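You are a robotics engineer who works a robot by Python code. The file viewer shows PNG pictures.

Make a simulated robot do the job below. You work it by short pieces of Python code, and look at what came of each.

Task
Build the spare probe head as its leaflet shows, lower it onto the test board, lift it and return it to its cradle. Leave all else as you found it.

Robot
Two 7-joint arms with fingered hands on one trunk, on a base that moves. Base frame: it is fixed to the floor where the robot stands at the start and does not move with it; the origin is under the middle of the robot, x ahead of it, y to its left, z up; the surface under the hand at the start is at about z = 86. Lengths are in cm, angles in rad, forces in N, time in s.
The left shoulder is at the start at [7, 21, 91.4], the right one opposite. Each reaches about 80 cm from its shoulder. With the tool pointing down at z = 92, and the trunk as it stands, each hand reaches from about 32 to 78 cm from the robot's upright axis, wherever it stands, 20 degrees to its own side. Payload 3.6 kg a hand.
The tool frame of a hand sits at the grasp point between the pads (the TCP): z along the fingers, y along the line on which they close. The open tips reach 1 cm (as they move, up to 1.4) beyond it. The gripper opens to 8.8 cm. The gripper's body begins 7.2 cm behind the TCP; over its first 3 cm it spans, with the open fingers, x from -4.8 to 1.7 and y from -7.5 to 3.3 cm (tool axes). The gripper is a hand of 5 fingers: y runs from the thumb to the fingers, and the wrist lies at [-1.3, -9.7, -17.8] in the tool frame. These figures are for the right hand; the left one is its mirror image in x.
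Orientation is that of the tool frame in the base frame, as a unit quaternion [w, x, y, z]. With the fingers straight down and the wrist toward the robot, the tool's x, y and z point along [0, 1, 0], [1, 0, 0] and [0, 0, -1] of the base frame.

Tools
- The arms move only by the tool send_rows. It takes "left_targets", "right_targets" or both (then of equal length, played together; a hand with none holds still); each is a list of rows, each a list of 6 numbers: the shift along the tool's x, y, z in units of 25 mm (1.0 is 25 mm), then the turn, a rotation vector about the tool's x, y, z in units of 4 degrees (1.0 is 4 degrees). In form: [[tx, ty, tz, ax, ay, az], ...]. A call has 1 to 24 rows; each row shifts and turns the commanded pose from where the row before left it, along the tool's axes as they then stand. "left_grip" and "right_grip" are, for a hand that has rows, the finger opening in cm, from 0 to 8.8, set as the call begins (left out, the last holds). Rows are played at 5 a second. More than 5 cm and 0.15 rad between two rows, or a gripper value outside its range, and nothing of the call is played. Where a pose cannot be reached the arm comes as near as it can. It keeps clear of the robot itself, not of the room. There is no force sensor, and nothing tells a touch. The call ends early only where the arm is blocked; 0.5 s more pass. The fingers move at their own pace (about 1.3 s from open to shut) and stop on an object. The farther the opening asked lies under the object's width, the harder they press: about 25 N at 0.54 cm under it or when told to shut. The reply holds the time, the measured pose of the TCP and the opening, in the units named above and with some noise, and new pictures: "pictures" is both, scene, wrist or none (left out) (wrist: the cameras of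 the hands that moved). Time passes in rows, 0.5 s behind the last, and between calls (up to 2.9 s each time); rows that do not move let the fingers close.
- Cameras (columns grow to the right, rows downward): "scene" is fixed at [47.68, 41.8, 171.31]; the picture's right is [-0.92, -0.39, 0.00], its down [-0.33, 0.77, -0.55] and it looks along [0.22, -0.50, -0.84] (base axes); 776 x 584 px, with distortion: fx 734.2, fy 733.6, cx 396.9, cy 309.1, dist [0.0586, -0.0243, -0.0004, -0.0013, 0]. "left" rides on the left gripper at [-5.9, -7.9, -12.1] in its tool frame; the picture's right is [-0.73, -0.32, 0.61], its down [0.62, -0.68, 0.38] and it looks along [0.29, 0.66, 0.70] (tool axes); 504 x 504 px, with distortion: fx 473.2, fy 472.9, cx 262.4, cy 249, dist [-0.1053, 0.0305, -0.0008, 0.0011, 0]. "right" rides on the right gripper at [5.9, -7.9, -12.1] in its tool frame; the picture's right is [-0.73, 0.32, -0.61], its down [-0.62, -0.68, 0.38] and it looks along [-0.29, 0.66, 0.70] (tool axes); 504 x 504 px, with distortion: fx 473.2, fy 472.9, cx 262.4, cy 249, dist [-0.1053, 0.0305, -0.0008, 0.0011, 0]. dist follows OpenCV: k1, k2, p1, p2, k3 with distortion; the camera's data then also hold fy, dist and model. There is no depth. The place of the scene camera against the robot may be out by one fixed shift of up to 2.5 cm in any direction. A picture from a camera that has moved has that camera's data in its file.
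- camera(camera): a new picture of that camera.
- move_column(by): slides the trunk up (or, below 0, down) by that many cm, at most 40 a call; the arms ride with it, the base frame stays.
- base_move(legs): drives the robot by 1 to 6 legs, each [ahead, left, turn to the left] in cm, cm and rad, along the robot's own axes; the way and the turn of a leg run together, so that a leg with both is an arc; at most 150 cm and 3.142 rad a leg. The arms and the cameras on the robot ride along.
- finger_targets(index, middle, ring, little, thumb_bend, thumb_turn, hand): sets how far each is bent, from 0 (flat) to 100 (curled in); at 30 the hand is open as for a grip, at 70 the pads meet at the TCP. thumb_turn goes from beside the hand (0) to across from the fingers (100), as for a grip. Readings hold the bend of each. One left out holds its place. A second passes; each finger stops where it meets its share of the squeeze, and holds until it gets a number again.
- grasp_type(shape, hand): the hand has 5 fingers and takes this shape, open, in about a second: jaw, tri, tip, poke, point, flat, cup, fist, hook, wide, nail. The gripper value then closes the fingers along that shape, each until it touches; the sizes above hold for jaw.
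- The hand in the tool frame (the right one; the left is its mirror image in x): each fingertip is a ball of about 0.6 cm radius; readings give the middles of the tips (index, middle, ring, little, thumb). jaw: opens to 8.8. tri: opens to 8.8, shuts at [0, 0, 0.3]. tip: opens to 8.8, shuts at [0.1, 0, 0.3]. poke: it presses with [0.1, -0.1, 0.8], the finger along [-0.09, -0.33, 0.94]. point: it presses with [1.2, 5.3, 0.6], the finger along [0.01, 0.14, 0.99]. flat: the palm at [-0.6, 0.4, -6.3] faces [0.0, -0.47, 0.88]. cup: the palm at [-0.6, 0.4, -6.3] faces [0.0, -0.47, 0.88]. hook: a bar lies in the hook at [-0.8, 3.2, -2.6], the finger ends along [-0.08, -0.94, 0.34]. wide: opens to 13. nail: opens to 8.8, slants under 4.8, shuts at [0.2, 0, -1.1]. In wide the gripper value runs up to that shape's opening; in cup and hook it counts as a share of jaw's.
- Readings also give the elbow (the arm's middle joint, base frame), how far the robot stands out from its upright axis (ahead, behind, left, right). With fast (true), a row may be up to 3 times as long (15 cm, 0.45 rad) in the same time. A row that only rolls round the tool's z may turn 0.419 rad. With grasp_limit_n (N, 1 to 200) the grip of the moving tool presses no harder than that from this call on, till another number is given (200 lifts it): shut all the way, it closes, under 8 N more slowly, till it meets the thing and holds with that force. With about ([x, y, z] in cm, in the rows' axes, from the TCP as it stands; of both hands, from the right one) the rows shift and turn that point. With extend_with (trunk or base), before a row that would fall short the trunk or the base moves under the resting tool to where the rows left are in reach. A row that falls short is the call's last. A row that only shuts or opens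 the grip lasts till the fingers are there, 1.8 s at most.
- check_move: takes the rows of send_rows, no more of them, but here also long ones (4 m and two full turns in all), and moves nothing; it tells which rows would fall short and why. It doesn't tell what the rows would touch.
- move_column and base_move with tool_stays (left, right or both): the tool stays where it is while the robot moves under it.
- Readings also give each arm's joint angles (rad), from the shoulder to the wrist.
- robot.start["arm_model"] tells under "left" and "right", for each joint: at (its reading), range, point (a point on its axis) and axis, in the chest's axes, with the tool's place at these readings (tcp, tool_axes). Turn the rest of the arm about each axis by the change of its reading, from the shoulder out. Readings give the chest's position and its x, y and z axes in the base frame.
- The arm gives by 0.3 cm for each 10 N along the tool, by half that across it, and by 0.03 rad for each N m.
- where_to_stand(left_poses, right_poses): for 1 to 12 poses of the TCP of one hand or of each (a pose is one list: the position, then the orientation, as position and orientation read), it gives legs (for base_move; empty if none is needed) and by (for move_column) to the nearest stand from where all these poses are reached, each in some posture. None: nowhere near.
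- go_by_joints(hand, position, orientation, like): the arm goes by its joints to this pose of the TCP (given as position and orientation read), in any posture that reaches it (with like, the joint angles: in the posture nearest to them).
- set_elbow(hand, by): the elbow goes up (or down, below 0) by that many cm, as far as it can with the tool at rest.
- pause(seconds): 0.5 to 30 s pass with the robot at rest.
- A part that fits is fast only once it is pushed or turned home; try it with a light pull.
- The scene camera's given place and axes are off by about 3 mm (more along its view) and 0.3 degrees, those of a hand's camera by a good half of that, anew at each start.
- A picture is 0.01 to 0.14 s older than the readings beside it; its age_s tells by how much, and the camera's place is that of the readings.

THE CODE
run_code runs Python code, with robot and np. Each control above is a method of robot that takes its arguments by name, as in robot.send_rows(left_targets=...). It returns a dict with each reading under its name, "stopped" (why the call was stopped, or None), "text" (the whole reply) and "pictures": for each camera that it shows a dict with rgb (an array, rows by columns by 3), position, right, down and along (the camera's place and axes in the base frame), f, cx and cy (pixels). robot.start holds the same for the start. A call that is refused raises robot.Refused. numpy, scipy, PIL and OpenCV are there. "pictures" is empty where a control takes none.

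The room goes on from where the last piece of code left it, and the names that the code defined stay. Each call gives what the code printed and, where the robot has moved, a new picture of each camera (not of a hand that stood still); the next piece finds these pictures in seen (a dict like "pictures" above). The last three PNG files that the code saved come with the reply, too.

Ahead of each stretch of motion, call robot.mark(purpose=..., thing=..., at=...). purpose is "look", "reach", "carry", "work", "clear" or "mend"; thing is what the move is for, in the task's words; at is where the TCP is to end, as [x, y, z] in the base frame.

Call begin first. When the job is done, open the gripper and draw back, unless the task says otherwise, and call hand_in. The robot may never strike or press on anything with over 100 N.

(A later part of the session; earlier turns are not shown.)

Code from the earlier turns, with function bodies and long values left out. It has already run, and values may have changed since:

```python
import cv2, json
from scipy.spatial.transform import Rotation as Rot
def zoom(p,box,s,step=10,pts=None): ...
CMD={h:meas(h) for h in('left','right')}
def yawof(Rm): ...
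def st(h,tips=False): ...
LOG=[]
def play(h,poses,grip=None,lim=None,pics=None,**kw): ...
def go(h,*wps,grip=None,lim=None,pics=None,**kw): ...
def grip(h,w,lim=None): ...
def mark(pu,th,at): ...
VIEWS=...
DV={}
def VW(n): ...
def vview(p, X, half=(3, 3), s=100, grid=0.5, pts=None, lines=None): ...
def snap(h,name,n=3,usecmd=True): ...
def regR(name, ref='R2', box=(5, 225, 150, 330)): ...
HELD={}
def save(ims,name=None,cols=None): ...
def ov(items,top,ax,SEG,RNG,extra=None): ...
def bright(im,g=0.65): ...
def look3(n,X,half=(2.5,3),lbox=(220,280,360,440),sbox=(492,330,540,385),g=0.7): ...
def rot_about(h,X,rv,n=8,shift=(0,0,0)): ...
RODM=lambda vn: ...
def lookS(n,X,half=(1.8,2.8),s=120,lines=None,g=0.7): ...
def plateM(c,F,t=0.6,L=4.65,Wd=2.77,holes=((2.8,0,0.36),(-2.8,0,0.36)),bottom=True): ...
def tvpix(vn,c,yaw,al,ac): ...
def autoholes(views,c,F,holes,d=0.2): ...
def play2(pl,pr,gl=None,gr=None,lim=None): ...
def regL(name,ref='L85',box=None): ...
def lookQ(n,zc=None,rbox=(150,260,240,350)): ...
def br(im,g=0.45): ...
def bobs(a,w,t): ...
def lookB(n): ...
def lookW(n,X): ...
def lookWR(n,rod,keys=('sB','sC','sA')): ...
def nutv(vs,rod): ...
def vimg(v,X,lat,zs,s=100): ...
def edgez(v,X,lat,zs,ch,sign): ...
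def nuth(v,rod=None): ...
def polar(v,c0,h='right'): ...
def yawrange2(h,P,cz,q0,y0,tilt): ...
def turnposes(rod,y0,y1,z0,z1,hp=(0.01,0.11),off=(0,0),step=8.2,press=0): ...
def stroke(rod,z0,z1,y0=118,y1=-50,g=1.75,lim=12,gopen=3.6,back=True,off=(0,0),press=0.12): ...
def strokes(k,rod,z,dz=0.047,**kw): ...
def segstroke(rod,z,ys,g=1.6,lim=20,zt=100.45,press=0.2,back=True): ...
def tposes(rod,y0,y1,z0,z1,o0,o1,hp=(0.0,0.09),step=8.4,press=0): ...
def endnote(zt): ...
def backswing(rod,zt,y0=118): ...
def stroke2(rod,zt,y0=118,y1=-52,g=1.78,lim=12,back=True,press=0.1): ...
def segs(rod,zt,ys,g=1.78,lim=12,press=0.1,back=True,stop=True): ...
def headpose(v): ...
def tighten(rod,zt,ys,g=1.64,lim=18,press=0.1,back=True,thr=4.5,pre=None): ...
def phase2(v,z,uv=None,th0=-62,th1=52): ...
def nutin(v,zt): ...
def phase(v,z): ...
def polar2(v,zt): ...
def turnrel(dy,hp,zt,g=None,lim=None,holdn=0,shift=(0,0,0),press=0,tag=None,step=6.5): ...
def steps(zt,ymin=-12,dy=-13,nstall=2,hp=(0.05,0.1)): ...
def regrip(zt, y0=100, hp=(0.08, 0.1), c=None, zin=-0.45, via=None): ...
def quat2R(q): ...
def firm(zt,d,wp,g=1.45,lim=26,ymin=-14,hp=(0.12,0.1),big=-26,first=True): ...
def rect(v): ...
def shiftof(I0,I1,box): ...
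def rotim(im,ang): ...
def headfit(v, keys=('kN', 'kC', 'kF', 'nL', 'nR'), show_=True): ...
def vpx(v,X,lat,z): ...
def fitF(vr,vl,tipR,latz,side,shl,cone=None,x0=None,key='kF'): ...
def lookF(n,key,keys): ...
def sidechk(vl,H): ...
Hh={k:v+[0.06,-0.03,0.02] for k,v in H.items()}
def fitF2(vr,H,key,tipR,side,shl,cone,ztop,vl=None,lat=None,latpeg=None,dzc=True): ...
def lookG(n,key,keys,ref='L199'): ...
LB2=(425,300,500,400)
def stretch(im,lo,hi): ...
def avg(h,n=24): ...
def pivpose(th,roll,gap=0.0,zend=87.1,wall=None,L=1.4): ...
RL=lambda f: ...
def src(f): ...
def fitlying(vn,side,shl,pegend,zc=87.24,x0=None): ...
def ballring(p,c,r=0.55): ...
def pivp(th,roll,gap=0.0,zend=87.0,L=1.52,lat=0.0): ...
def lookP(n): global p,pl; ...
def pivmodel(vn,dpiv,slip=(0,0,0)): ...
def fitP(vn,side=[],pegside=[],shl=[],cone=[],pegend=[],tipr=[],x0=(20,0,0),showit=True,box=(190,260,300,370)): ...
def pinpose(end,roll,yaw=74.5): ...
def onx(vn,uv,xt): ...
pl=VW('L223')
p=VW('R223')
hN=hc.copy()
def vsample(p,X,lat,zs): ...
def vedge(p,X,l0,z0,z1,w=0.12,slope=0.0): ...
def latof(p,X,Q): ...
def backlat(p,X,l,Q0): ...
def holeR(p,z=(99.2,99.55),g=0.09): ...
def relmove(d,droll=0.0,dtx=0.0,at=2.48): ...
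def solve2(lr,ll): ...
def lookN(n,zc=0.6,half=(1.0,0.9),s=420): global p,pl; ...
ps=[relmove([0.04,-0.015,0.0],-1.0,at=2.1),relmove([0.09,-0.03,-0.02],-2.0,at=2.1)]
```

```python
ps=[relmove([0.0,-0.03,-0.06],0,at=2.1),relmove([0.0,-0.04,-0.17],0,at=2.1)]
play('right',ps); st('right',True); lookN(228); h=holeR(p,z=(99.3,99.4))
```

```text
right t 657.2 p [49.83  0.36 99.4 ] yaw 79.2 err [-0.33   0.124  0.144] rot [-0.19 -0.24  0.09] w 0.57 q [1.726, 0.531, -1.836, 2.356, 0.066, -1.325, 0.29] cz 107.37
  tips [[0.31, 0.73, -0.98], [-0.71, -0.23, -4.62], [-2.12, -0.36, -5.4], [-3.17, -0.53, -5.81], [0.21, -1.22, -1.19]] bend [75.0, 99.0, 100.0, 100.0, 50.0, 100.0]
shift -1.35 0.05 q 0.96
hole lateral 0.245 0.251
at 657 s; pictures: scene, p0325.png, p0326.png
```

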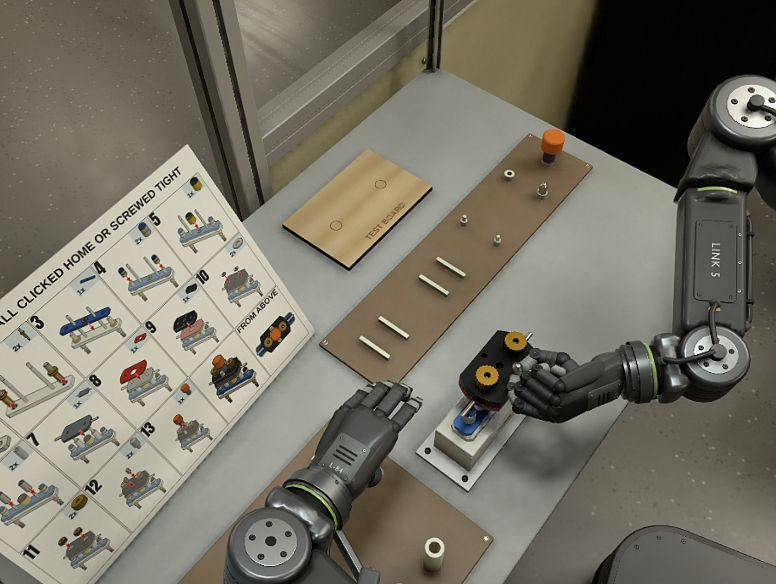

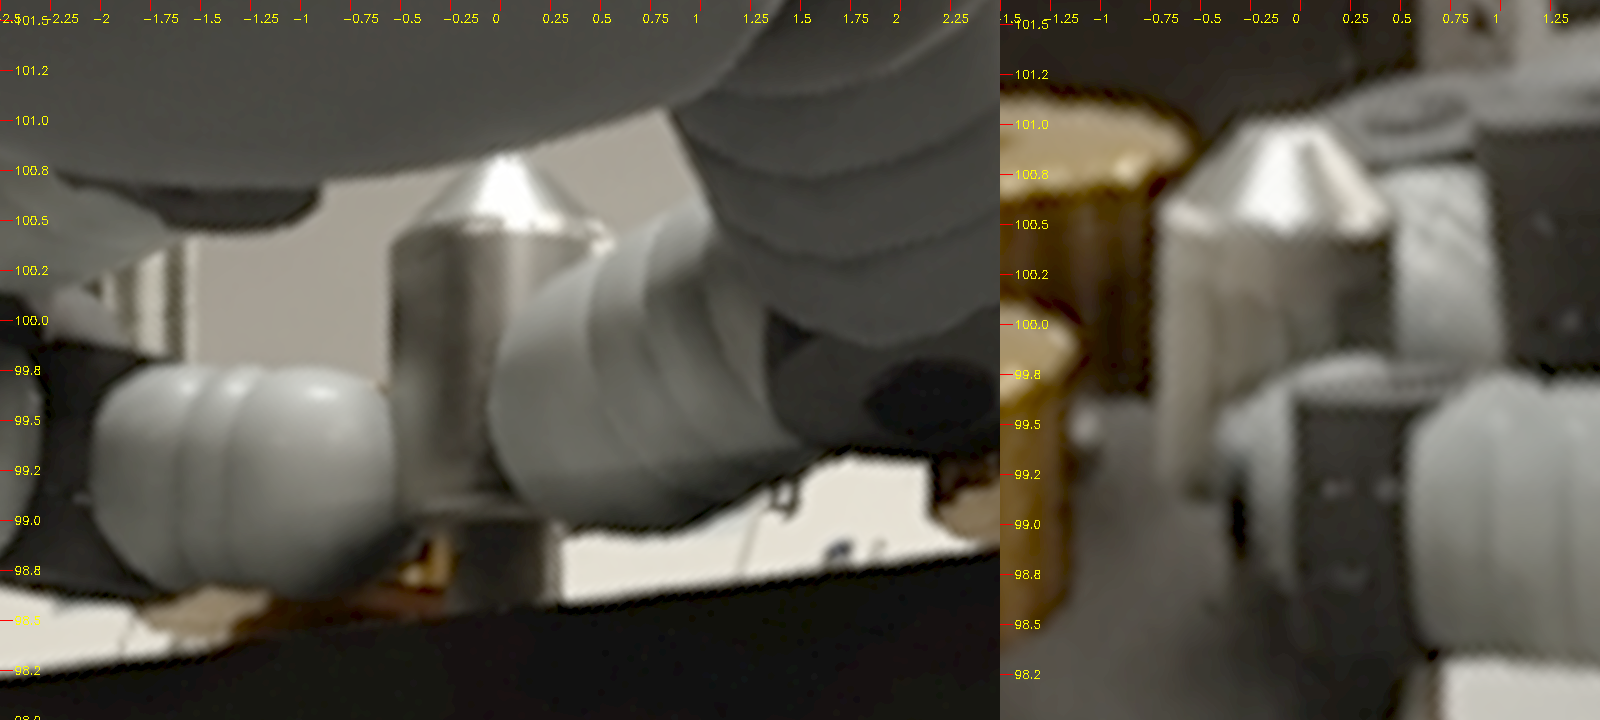

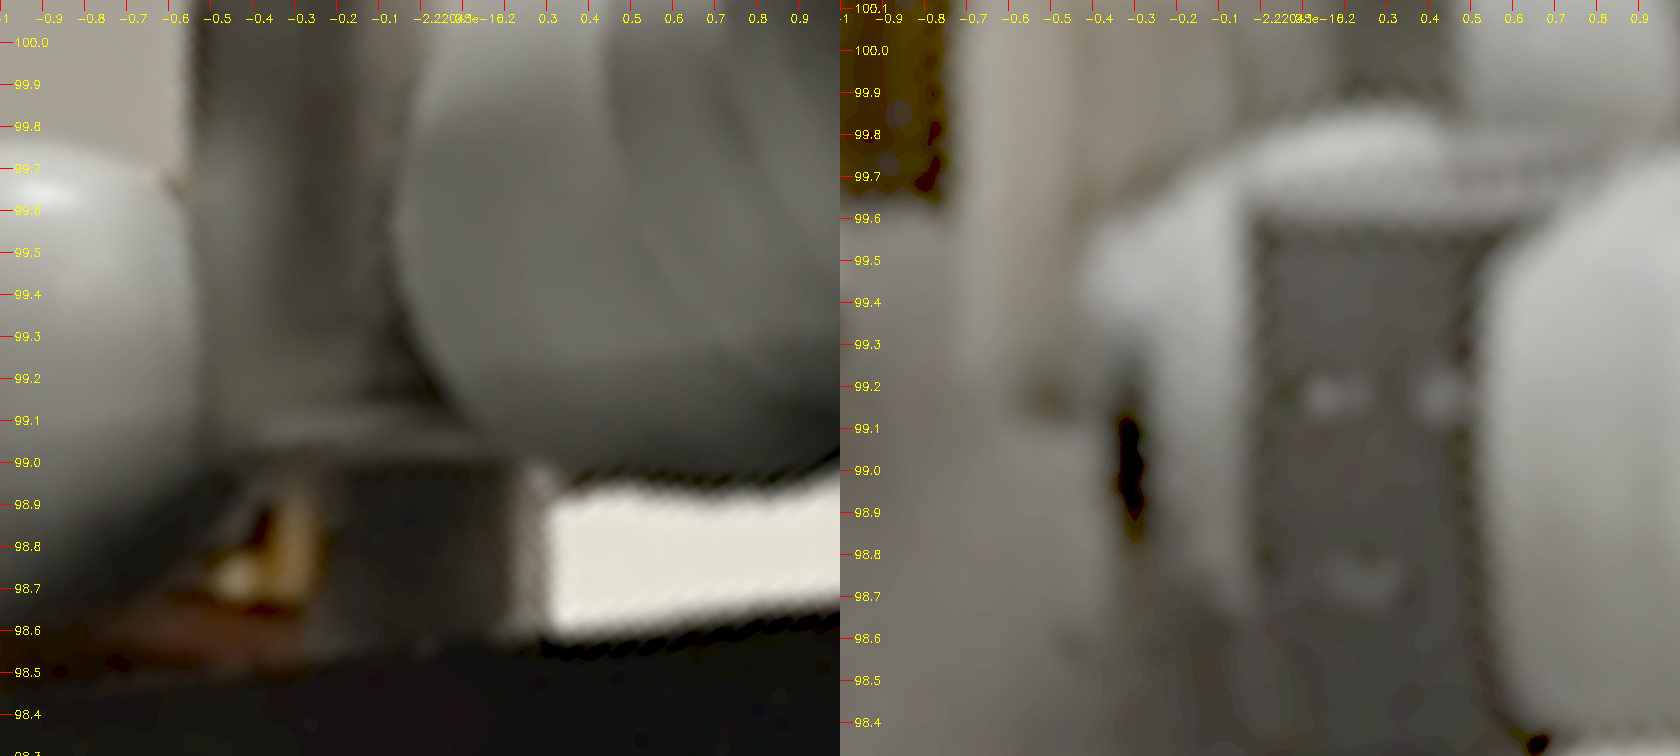

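```python
names=list(VIEWS); print(len(names), names[:400])
```

```text
531 ['S', 'S0', 'L0', 'L1', 'R0', 'R1', 'R2', 'L2', 'R3', 'L3', 'R4', 'L4', 'R5', 'S2', 'L5', 'R6', 'S3', 'L6', 'R7', 'S4', 'L7', 'R8', 'L8', 'L9', 'R9', 'L10', 'R10', 'S5', 'L11', 'R11', 'L12', 'R12', 'L13', 'L14', 'L15', 'R15', 'L16', 'R16', 'S6', 'L17', 'R17', 'L18', 'R18', 'L19', 'R19', 'L20', 'R20', 'L21', 'L22', 'R22', 'L23', 'R23', 'L24', 'R24', 'S7', 'L25', 'R25', 'S8', 'L26', 'R26', 'S9', 'L27', 'R27', 'L28', 'L29', 'R29', 'L30', 'R30', 'S10', 'L31', 'L32', 'R32', 'S11', 'L33', 'R33', 'L34', 'R34', 'L35', 'R35', 'L36', 'R36', 'L37', 'R37', 'S12', 'L38', 'R38', 'S13', 'L39', 'R39', 'L40', 'R40', 'L41', 'R41', 'S14', 'L42', 'R42', 'R43', 'R44', 'L44', 'S15', 'R45', 'L46', 'S46', 'R46', 'L47', 'S47', 'R47', 'L48', 'S48', 'R48', 'L49', 'S49', 'R49', 'L50', 'S50', 'R50', 'L51', 'S51', 'R51', 'L52', 'S52', 'R52', 'L53', 'S53', 'R53', 'R54', 'R55', 'L56', 'R56', 'S56', 'L57', 'L58', 'S58', 'R58', 'L59', 'S59', 'R59', 'L60', 'S60', 'R60', 'L61', 'S61', 'R61', 'L62', 'S62', 'R62', 'R63', 'R64', 'L64', 'R65', 'R66', 'L66', 'L67', 'S67', 'R67', 'L68', 'L69', 'S69', 'R69', 'L70', 'S70', 'R70', 'L71', 'S71', 'R71', 'R72', 'L72', 'L73', 'R73', 'L74', 'S74', 'R74', 'L75', 'S75', 'R75', 'R76', 'L76', 'L77', 'R77', 'S77', 'L78', 'L79', 'R79', 'S79', 'L80', 'R80', 'S80', 'L81', 'R81', 'S81', 'L82', 'R82', 'S82', 'L83', 'R83', 'S83', 'R84', 'L84', 'S84', 'R85', 'L85', 'S85', 'R86', 'R87', 'L87', 'R88', 'L88', 'S88', 'R89', 'L89', 'S89', 'R90', 'L90', 'S90', 'R91', 'L91', 'S91', 'R92', 'L92', 'S92', 'R93', 'L93', 'S93', 'R94', 'L94', 'S94', 'R95', 'L95', 'S95', 'R96', 'R97', 'L97', 'R98', 'L98', 'S98', 'R99', 'L99', 'S99', 'R100', 'L100', 'S100', 'R101', 'L101', 'S101', 'R102', 'L102', 'S102', 'R103', 'L103',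 'S103', 'R104', 'L104', 'R105', 'L105', 'R106', 'L106', 'R107', 'L107', 'R108', 'L108', 'L109', 'R110', 'L110', 'R111', 'L111', 'S111', 'R112', 'R113', 'L113', 'R114', 'L114', 'R115', 'L115', 'R116', 'L116', 'S116', 'R117', 'R118', 'L118', 'R119', 'L119', 'R120', 'L120', 'R121', 'L121', 'R122', 'L122', 'L123', 'R123', 'L124', 'R124', 'R125', 'L125', 'R126', 'L126', 'R127', 'L127', 'R128', 'L128', 'L129', 'R129', 'L130', 'R130', 'L131', 'R131', 'Ro132', 'L132', 'R132', 'Ro133', 'L133', 'R133', 'Ro134', 'L134', 'R134', 'Ro135', 'R135', 'L135', 'R136', 'L136', 'R137', 'L137', 'S137', 'L138', 'R138', 'S138', 'R139', 'L139', 'S139', 'R140', 'R141', 'L141', 'R142', 'L142', 'R143', 'L143', 'Ro144', 'R144', 'L144', 'Ro145', 'R145', 'L145', 'Ro146', 'R146', 'L146', 'Ro147', 'R147', 'L147', 'Ro148', 'R148', 'L148', 'Ro149', 'R149', 'L149', 'Ro150', 'R150', 'L150', 'Ro151', 'R151', 'L151', 'R152', 'L152', 'R153', 'L153', 'Rx', 'Lx', 'Sx', 'Ro154', 'R154', 'L154', 'R155', 'L155', 'R156', 'L156', 'R157', 'L157', 'R158', 'L158', 'R159', 'L159', 'Ro160', 'R160', 'L160', 'R160b', 'Ro161', 'Lo161', 'R161', 'L161', 'R162', 'L162', 'R163', 'L163', 'R164', 'L164', 'R165', 'L165', 'R166', 'L166', 'R167', 'L167', 'Ro168']
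at 657 s; pictures: none, as the robot has not moved
```

```python
ims=[]
for n in (112,116,120,122,124,126,128,130,131,133,136,140):
    vn=f'L{n}'
    if vn in VIEWS:
        q=VW(vn); im=br(vview(q,np.array([51.0,0,99.6]),(3,2.2),75,0.5),0.55); cv2.putText(im,vn,(300,320),0,0.7,(0,255,255),2); ims.append(im)
save(ims,cols=4)
# leaflet: which views see step 12 best
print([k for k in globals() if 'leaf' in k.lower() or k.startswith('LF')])
q=VW('R223'); im=zoom(q,(150,120,300,270),6,0); save([np.ascontiguousarray(np.rot90(im,1))])
```

```text
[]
at 657 s; pictures: p0327.png, p0328.png
```

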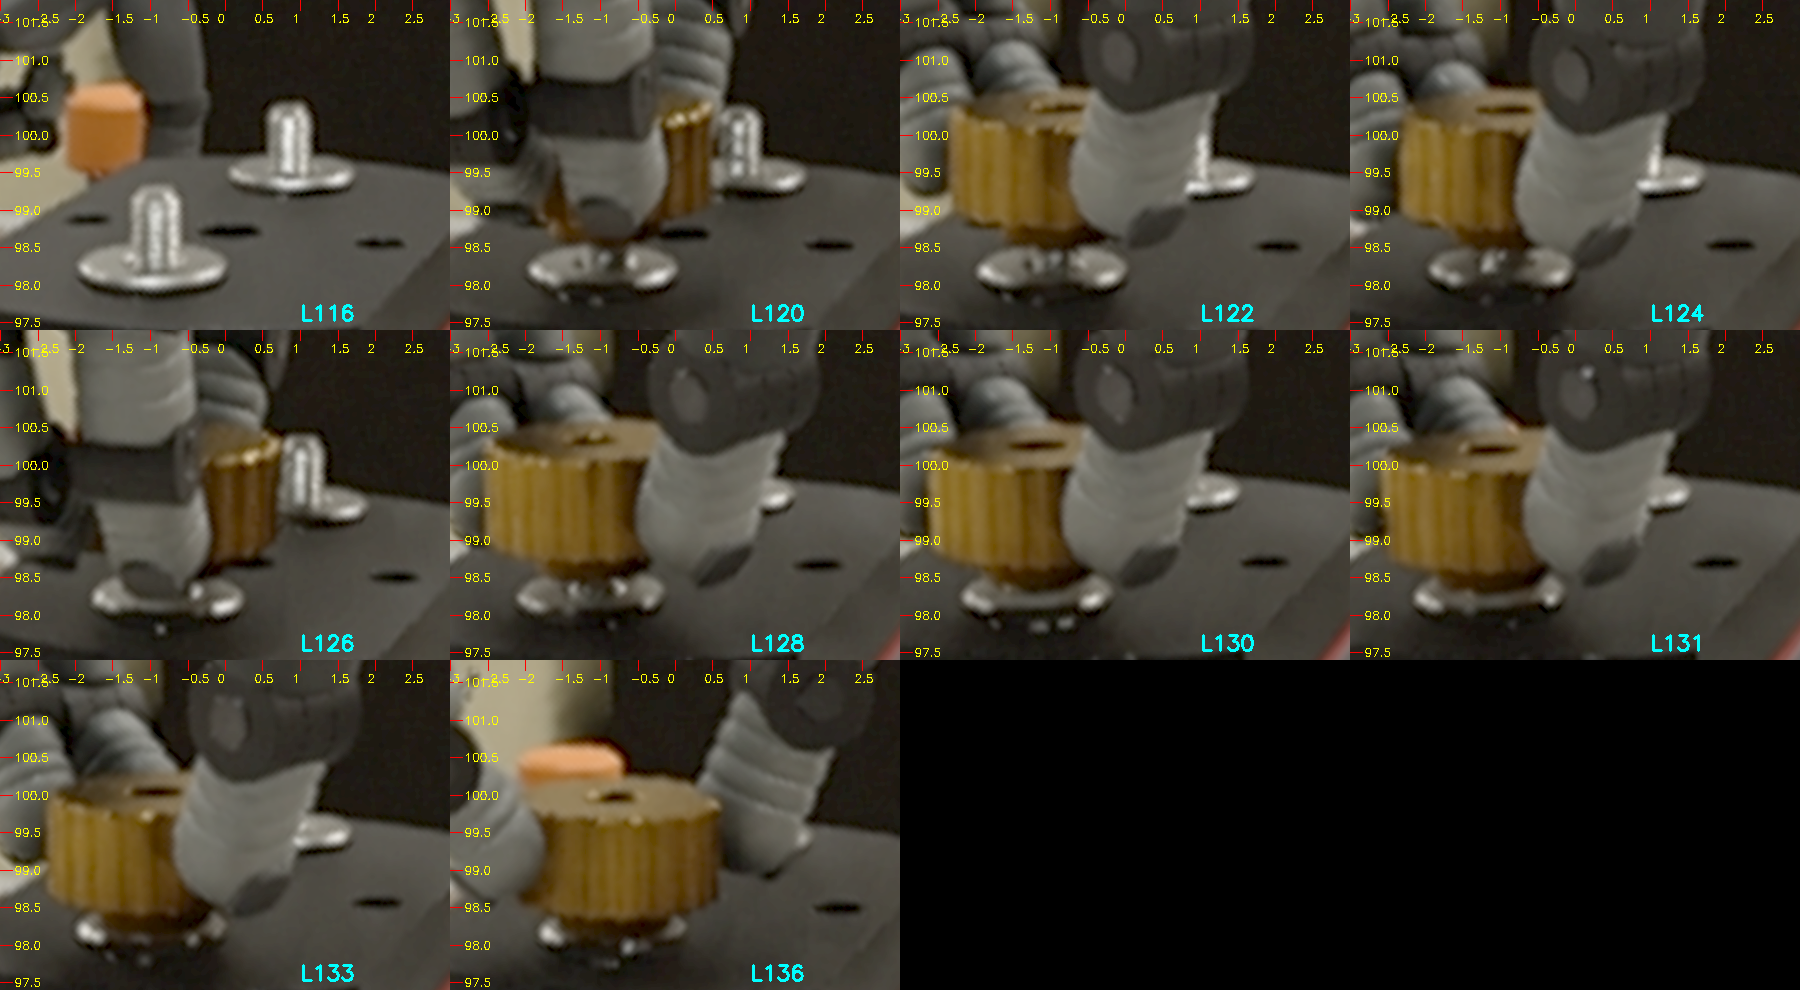

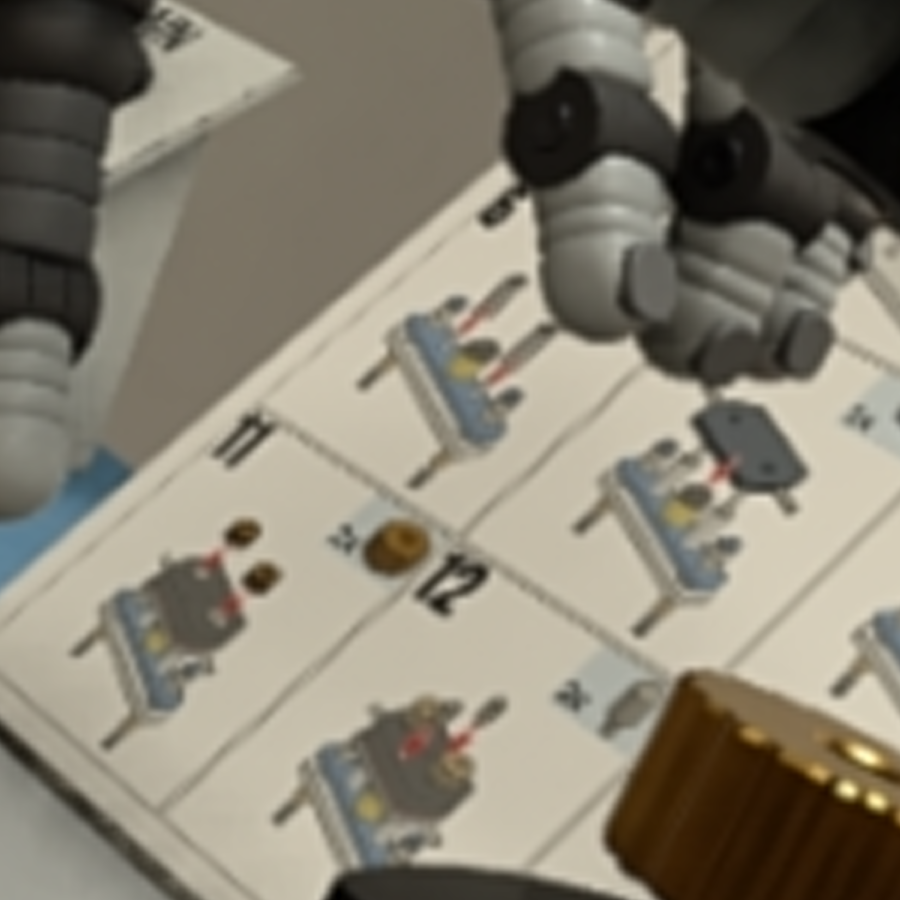

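```python
ims=[]
for n in range(190,212):
    vn=f'L{n}'
    if vn in VIEWS:
        q=VW(vn); X=Hh['kF'] if n>=199 else np.array([52.9,-0.63,98.6]); im=br(vview(q,X+[0,0,1.3],(1.6,1.8),110,0.5),0.55); cv2.putText(im,vn,(250,380),0,0.7,(0,255,255),2); ims.append(im)
        rl_=VIEWS[vn][1]['last']; print(n,rl_['time'],rl_['right_position'],rl_['right_gripper_width'],end=' | ')
save(ims[:15],cols=5)
ims=[]
for n in range(190,208):
    vn=f'R{n}'
    if vn in VIEWS:
        q=VW(vn); im=br(zoom(q,(195,285,290,380),4,0),0.5); cv2.putText(im,vn,(280,370),0,0.7,(0,255,255),2); ims.append(im)
save(ims[:15],cols=5)
```

```text
190 592.7 [61.41, -39.11, 91.43] 0.54 | 191 597.3 [52.72, -0.52, 101.31] 0.54 | 192 598.2 [52.89, -0.82, 100.79] 0.54 | 193 599.4 [52.89, -0.78, 100.08] 0.57 | 194 600.5 [52.85, -1.01, 100.06] 0.56 | 195 601.7 [52.68, -0.82, 100.46] 0.48 | 196 602.7 [52.91, -0.75, 100.22] 0.48 | 197 604.1 [52.63, -0.66, 100.07] 0.47 | 198 605.7 [52.66, -0.68, 100.06] 0.34 | 199 605.7 [52.66, -0.68, 100.06] 0.34 | 200 607.7 [52.76, -0.69, 99.82] 0.38 | 201 610.7 [52.78, -0.72, 100.49] 0.97 | 202 612.8 [52.73, -0.71, 100.48] 0.68 | 203 614.4 [52.58, -0.81, 100.34] 0.45 | 204 615.7 [52.4, -0.71, 100.08] 0.66 | 205 616.8 [52.33, -0.68, 99.65] 0.61 | 206 618.6 [52.32, -0.89, 100.02] 0.12 | 207 618.6 [52.32, -0.89, 100.02] 0.12 | 208 620.5 [51.84, -0.59, 102.68] 0.08 | 209 620.5 [51.84, -0.59, 102.68] 0.08 | 210 624.7 [57.43, -0.58, 88.89] 2.08 | 211 625.8 [57.26, -0.22, 87.33] 2.08 |
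at 657 s; pictures: p0329.png, p0330.png
```

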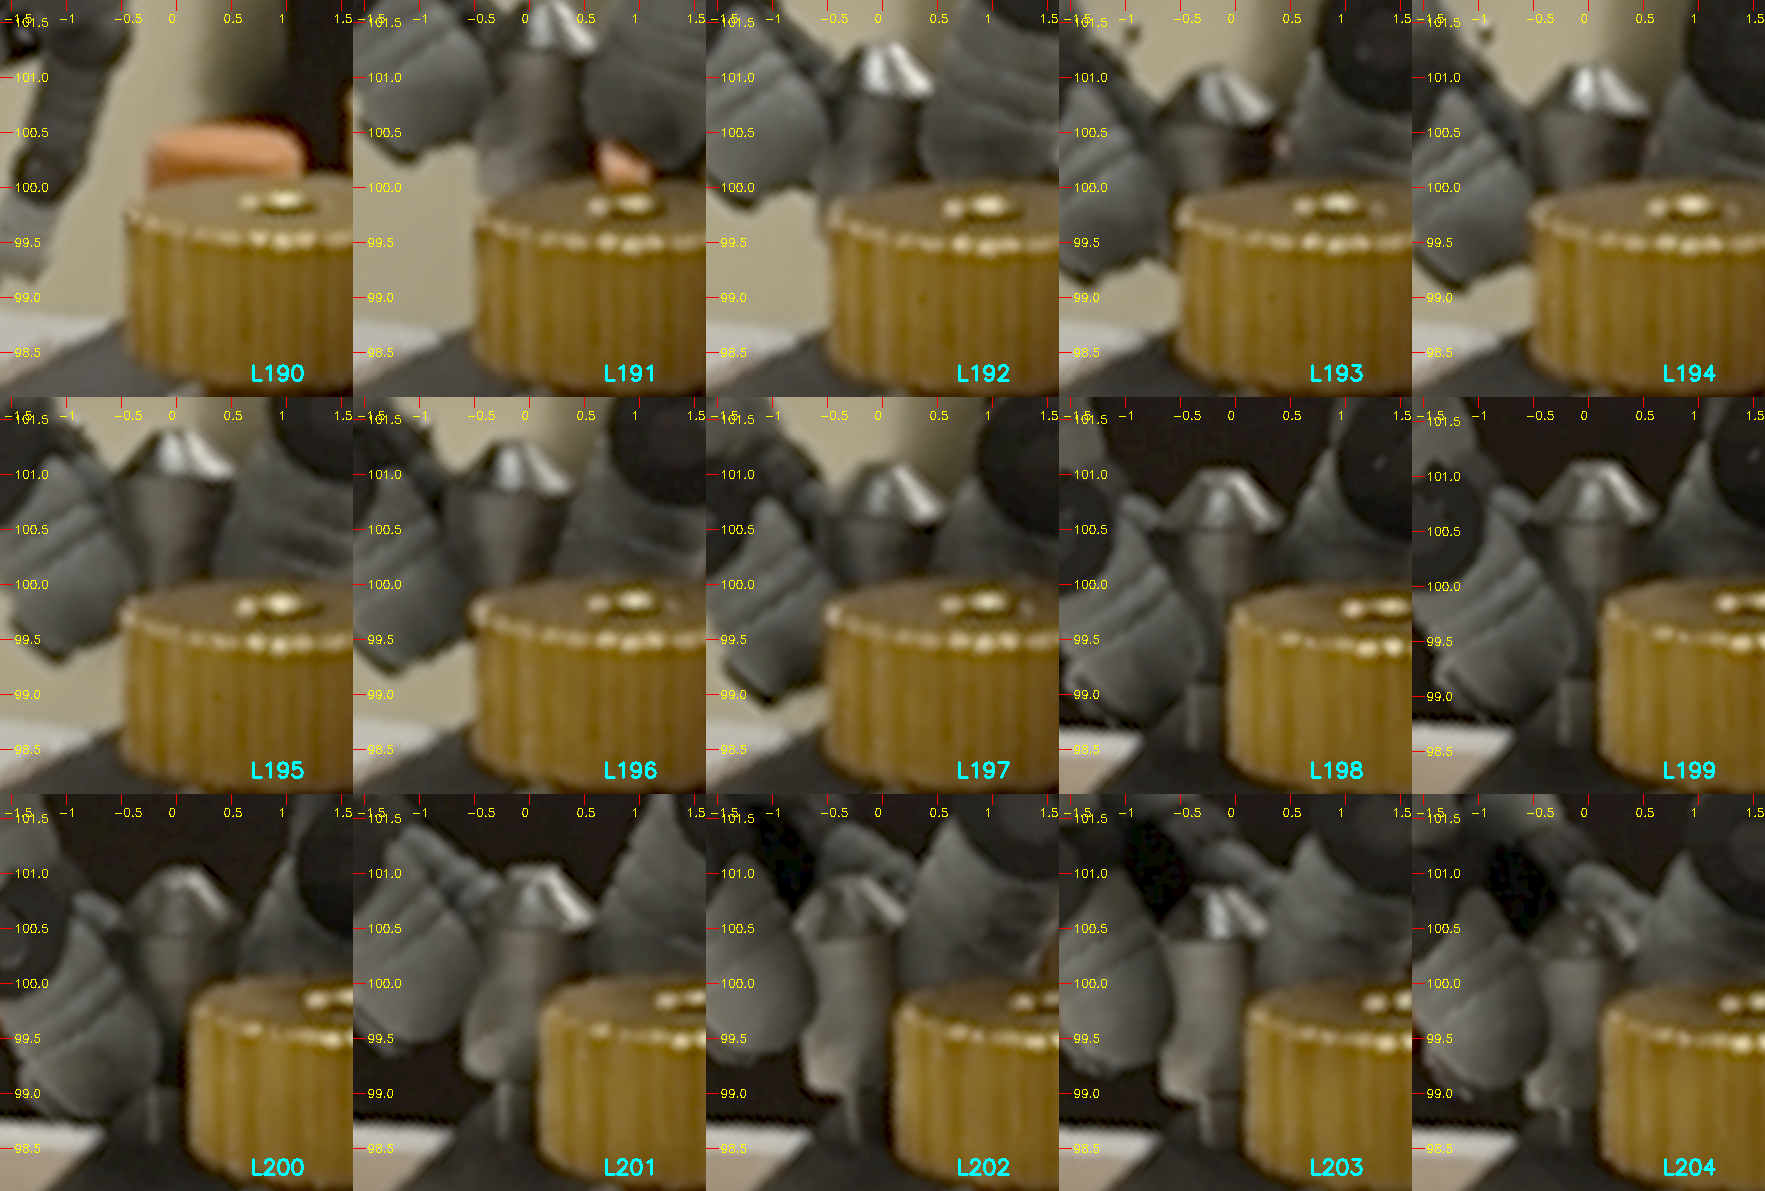

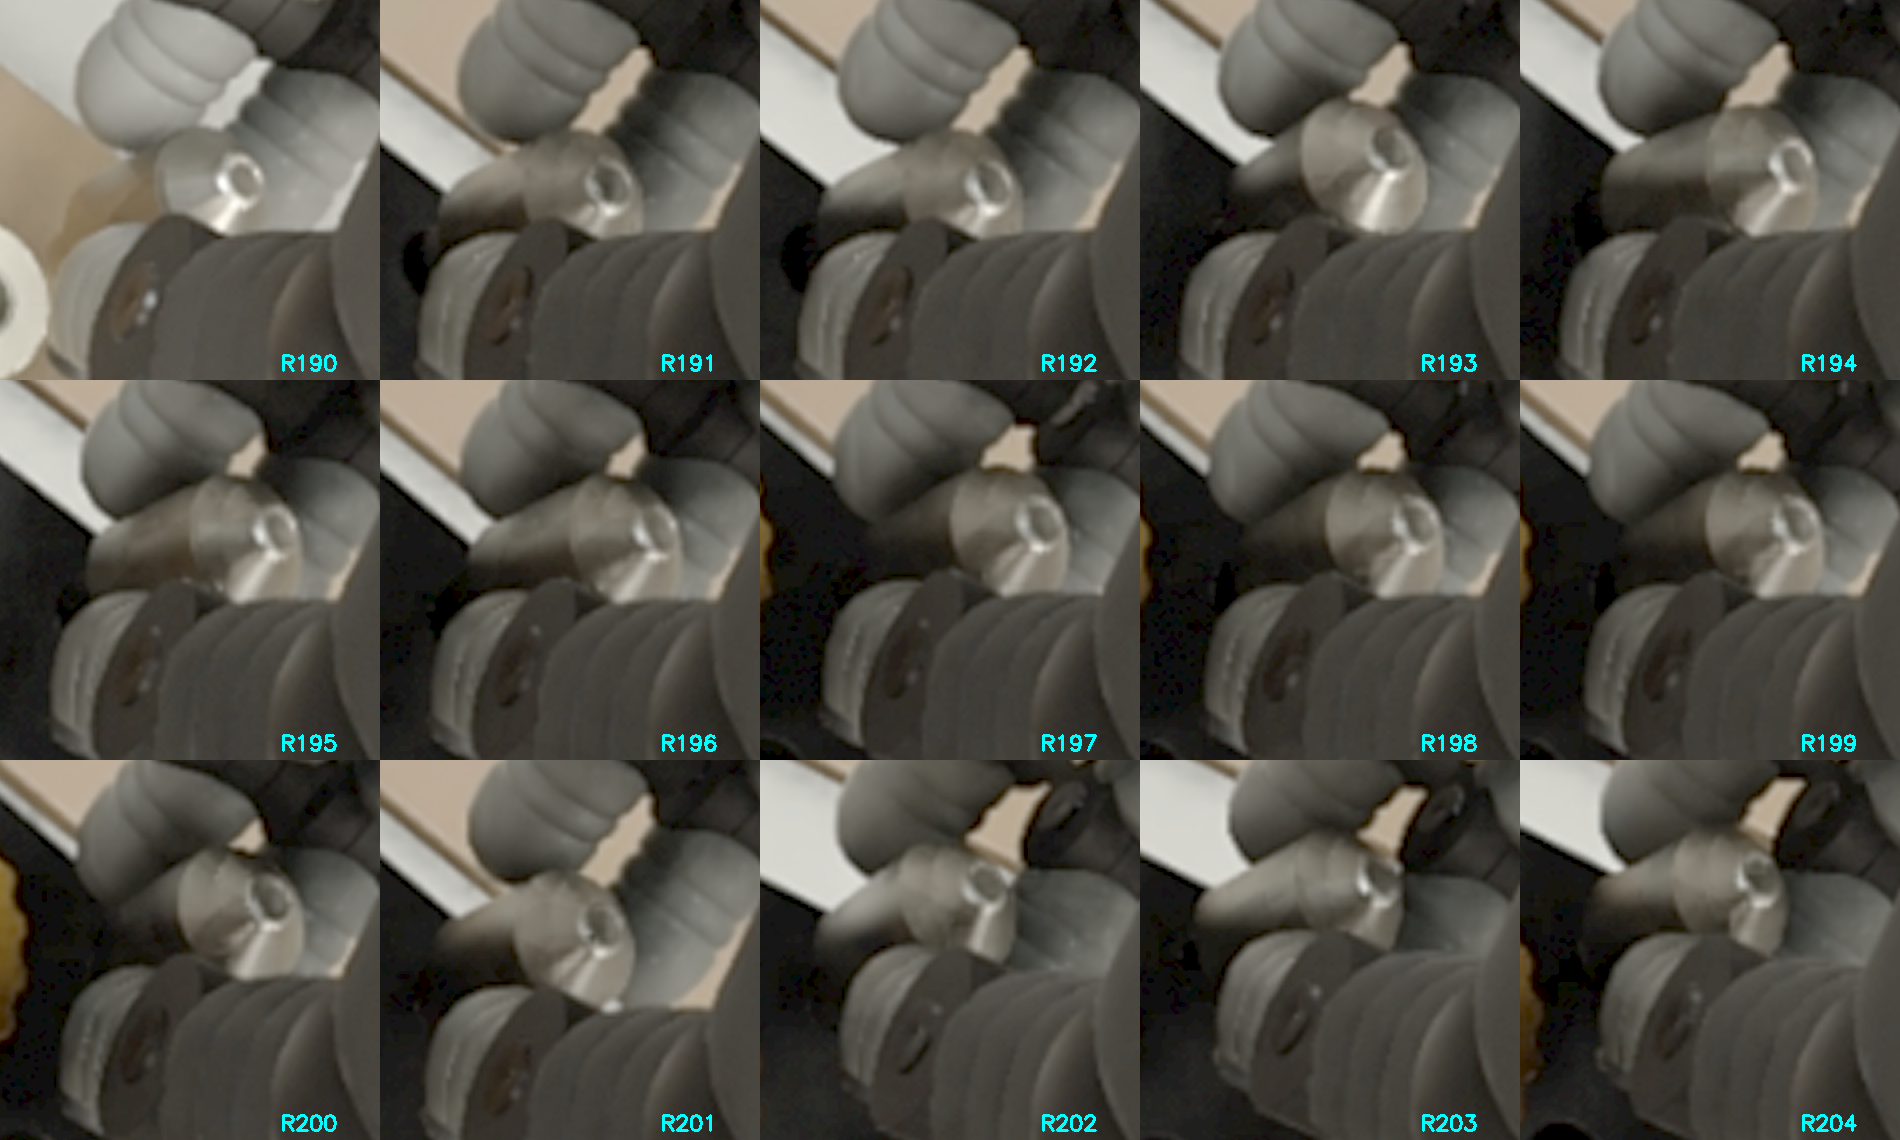

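```python
ims=[]
for n in (199,201,202,203,204,205,206,207,208,209):
    vn=f'L{n}'; q=VW(vn); im=br(vview(q,Hh['kF']+[0,0,1.3],(1.1,1.7),170,0.25),0.45); cv2.putText(im,vn,(250,560),0,0.7,(0,255,255),2); ims.append(im)
save(ims,cols=5)
for l in LOG:
    if l[0]=='right' and 596<l[2]['time']<622: print(l[2]['time'],l[1][0].round(2),'yaw %.0f'%yawof(l[1][1]),l[2]['right_position'],l[2]['right_gripper_width'],l[2]['right_shape'])
```

```text
597.3 [ 53.03  -0.54 101.04] yaw -16 [52.72, -0.52, 101.31] 0.54 tri
598.2 [ 53.21  -0.77 100.61] yaw -15 [52.89, -0.82, 100.79] 0.54 tri
599.4 [53.18 -0.69 99.86] yaw -15 [52.89, -0.78, 100.08] 0.57 tri
600.5 [53.05 -0.78 99.66] yaw -15 [52.85, -1.01, 100.06] 0.56 tri
601.7 [ 53.08  -0.66 100.08] yaw -15 [52.68, -0.82, 100.46] 0.48 tri
602.7 [53.08 -0.65 99.94] yaw -16 [52.91, -0.75, 100.22] 0.48 tri
604.1 [52.95 -0.64 99.67] yaw -16 [52.63, -0.66, 100.07] 0.47 tri
607.7 [52.96 -0.56 99.45] yaw -16 [52.76, -0.69, 99.82] 0.38 tri
608.7 [52.96 -0.69 99.51] yaw -16 [52.6, -0.74, 99.79] 0.43 tri
610.7 [ 52.96  -0.63 100.31] yaw -16 [52.78, -0.72, 100.49] 0.97 tri
612.8 [ 53.03  -0.62 100.  ] yaw -30 [52.73, -0.71, 100.48] 0.68 tri
614.4 [52.8  -0.75 99.75] yaw -30 [52.58, -0.81, 100.34] 0.45 tri
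615.7 [52.65 -0.72 99.35] yaw -30 [52.4, -0.71, 100.08] 0.66 tri
616.8 [52.68 -0.72 98.85] yaw -30 [52.33, -0.68, 99.65] 0.61 tri
618.6 [52.71 -0.72 99.57] yaw -30 [52.32, -0.89, 100.02] 0.12 tri
620.5 [ 52.21  -0.57 102.37] yaw -30 [51.84, -0.59, 102.68] 0.08 tri
at 657 s; pictures: p0331.png
```

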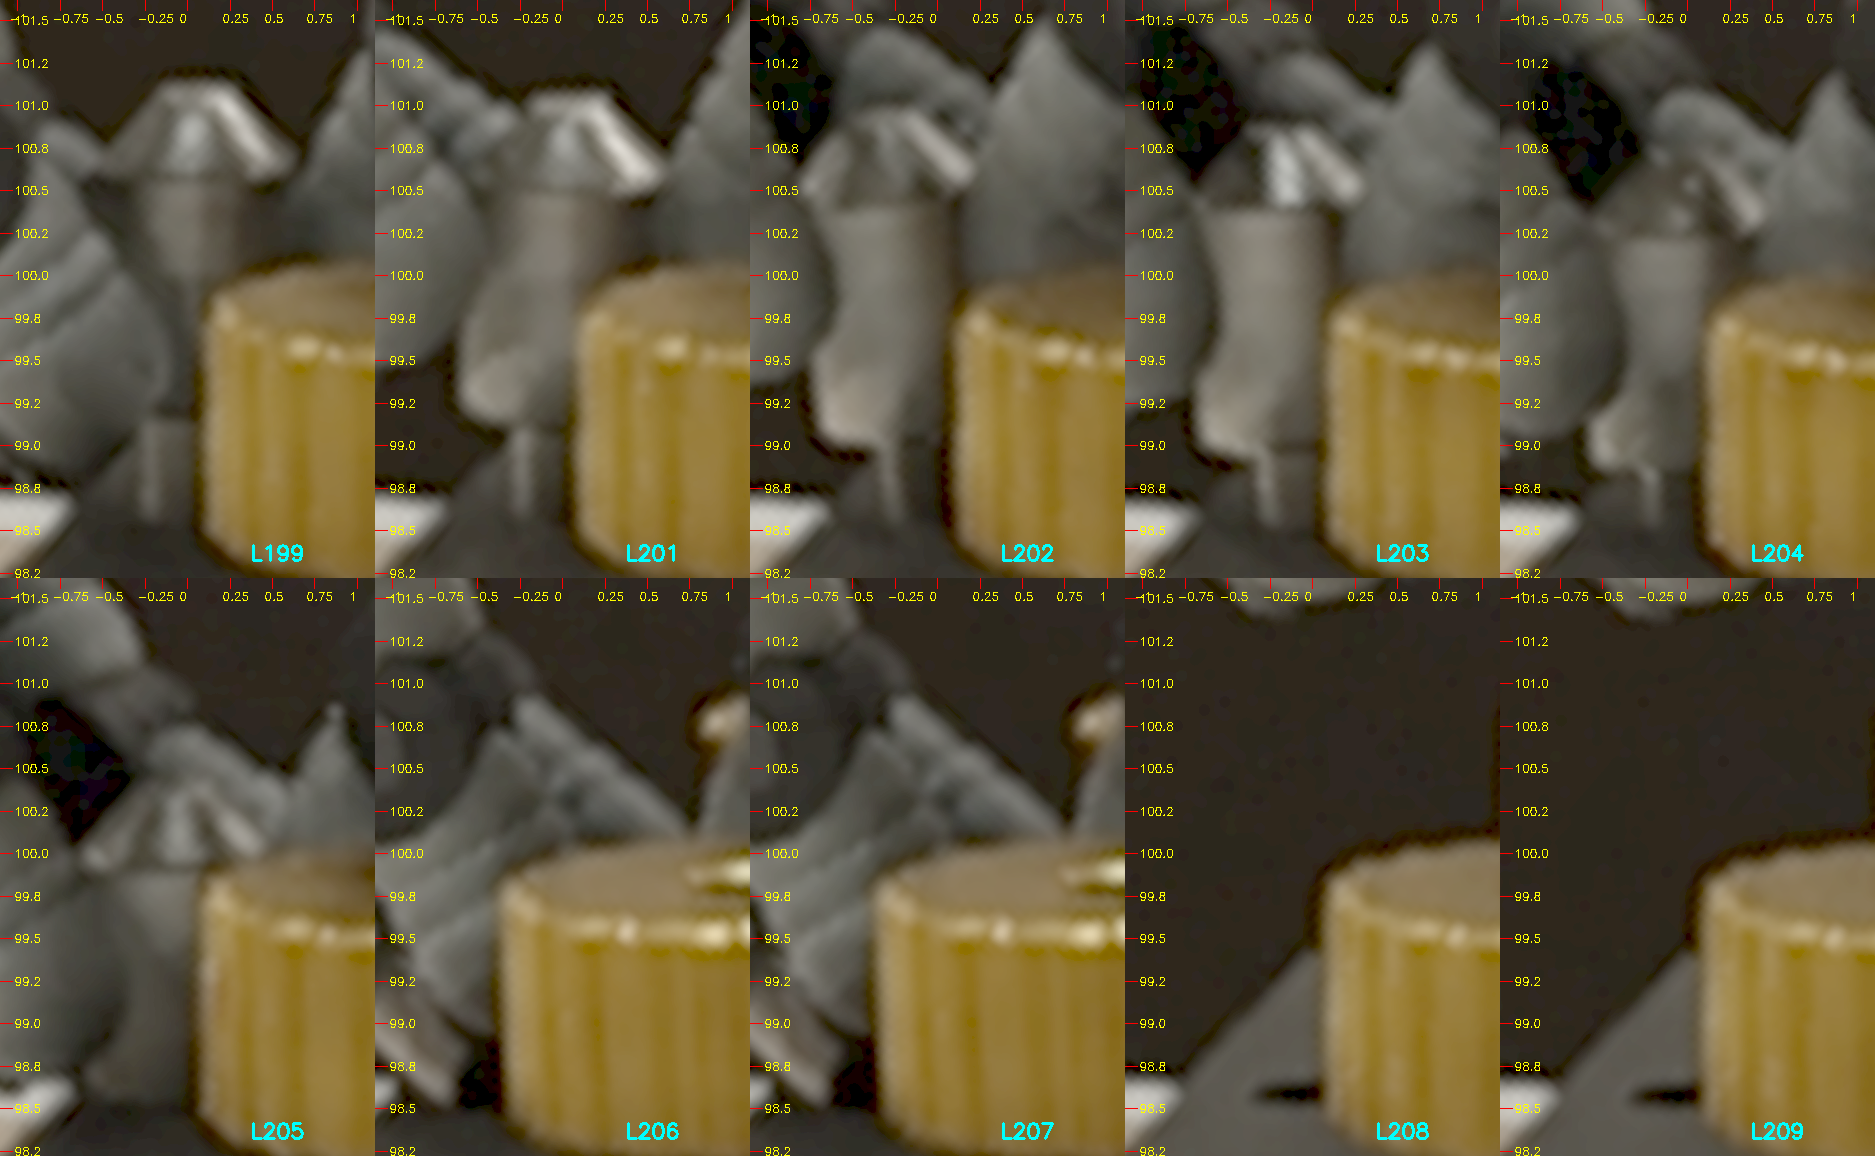

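```python
mark('work','steel fitting in the near hole',CMD['right'][0])
grip('right',1.9); st('right',True); lookN(229)
for l in LOG:
    if l[0]=='right' and l[2]['right_gripper_width']<0.35 and l[2]['right_shape'] in('tri','jaw'): print(l[2]['time'],l[2]['right_shape'],l[2]['right_gripper_width'],l[2]['right_fingertips'],(np.array(l[2]['right_position'])-l[1][0]).round(2))
```

```text
right t 658.8 p [49.92  0.25 99.38] yaw 79.2 err [-0.24   0.014  0.124] rot [-0.18 -0.17  0.1 ] w 1.91 q [1.724, 0.531, -1.838, 2.356, 0.063, -1.323, 0.29] cz 107.18
  tips [[0.15, 1.63, -0.99], [-0.74, -0.31, -3.97], [-2.09, -0.5, -4.7], [-3.0, -0.89, -5.23], [0.14, -1.55, -1.18]] bend [71.0, 93.0, 96.0, 98.0, 50.0, 100.0]
shift -1.17 -0.25 q 0.96
618.6 tri 0.12 [[0.71, 0.62, 0.25], [-0.67, 0.67, 0.36], [-2.13, -0.58, -4.59], [-3.07, -0.69, -5.15], [-0.03, -0.78, 0.29]] [-0.39 -0.17  0.45]
620.5 tri 0.08 [[0.8, 0.78, 0.37], [-0.67, 0.67, 0.36], [-2.13, -0.58, -4.59], [-3.07, -0.69, -5.15], [-0.03, -0.78, 0.29]] [-0.37 -0.02  0.31]
at 659 s; pictures: scene, right, p0332.png, p0333.png
```

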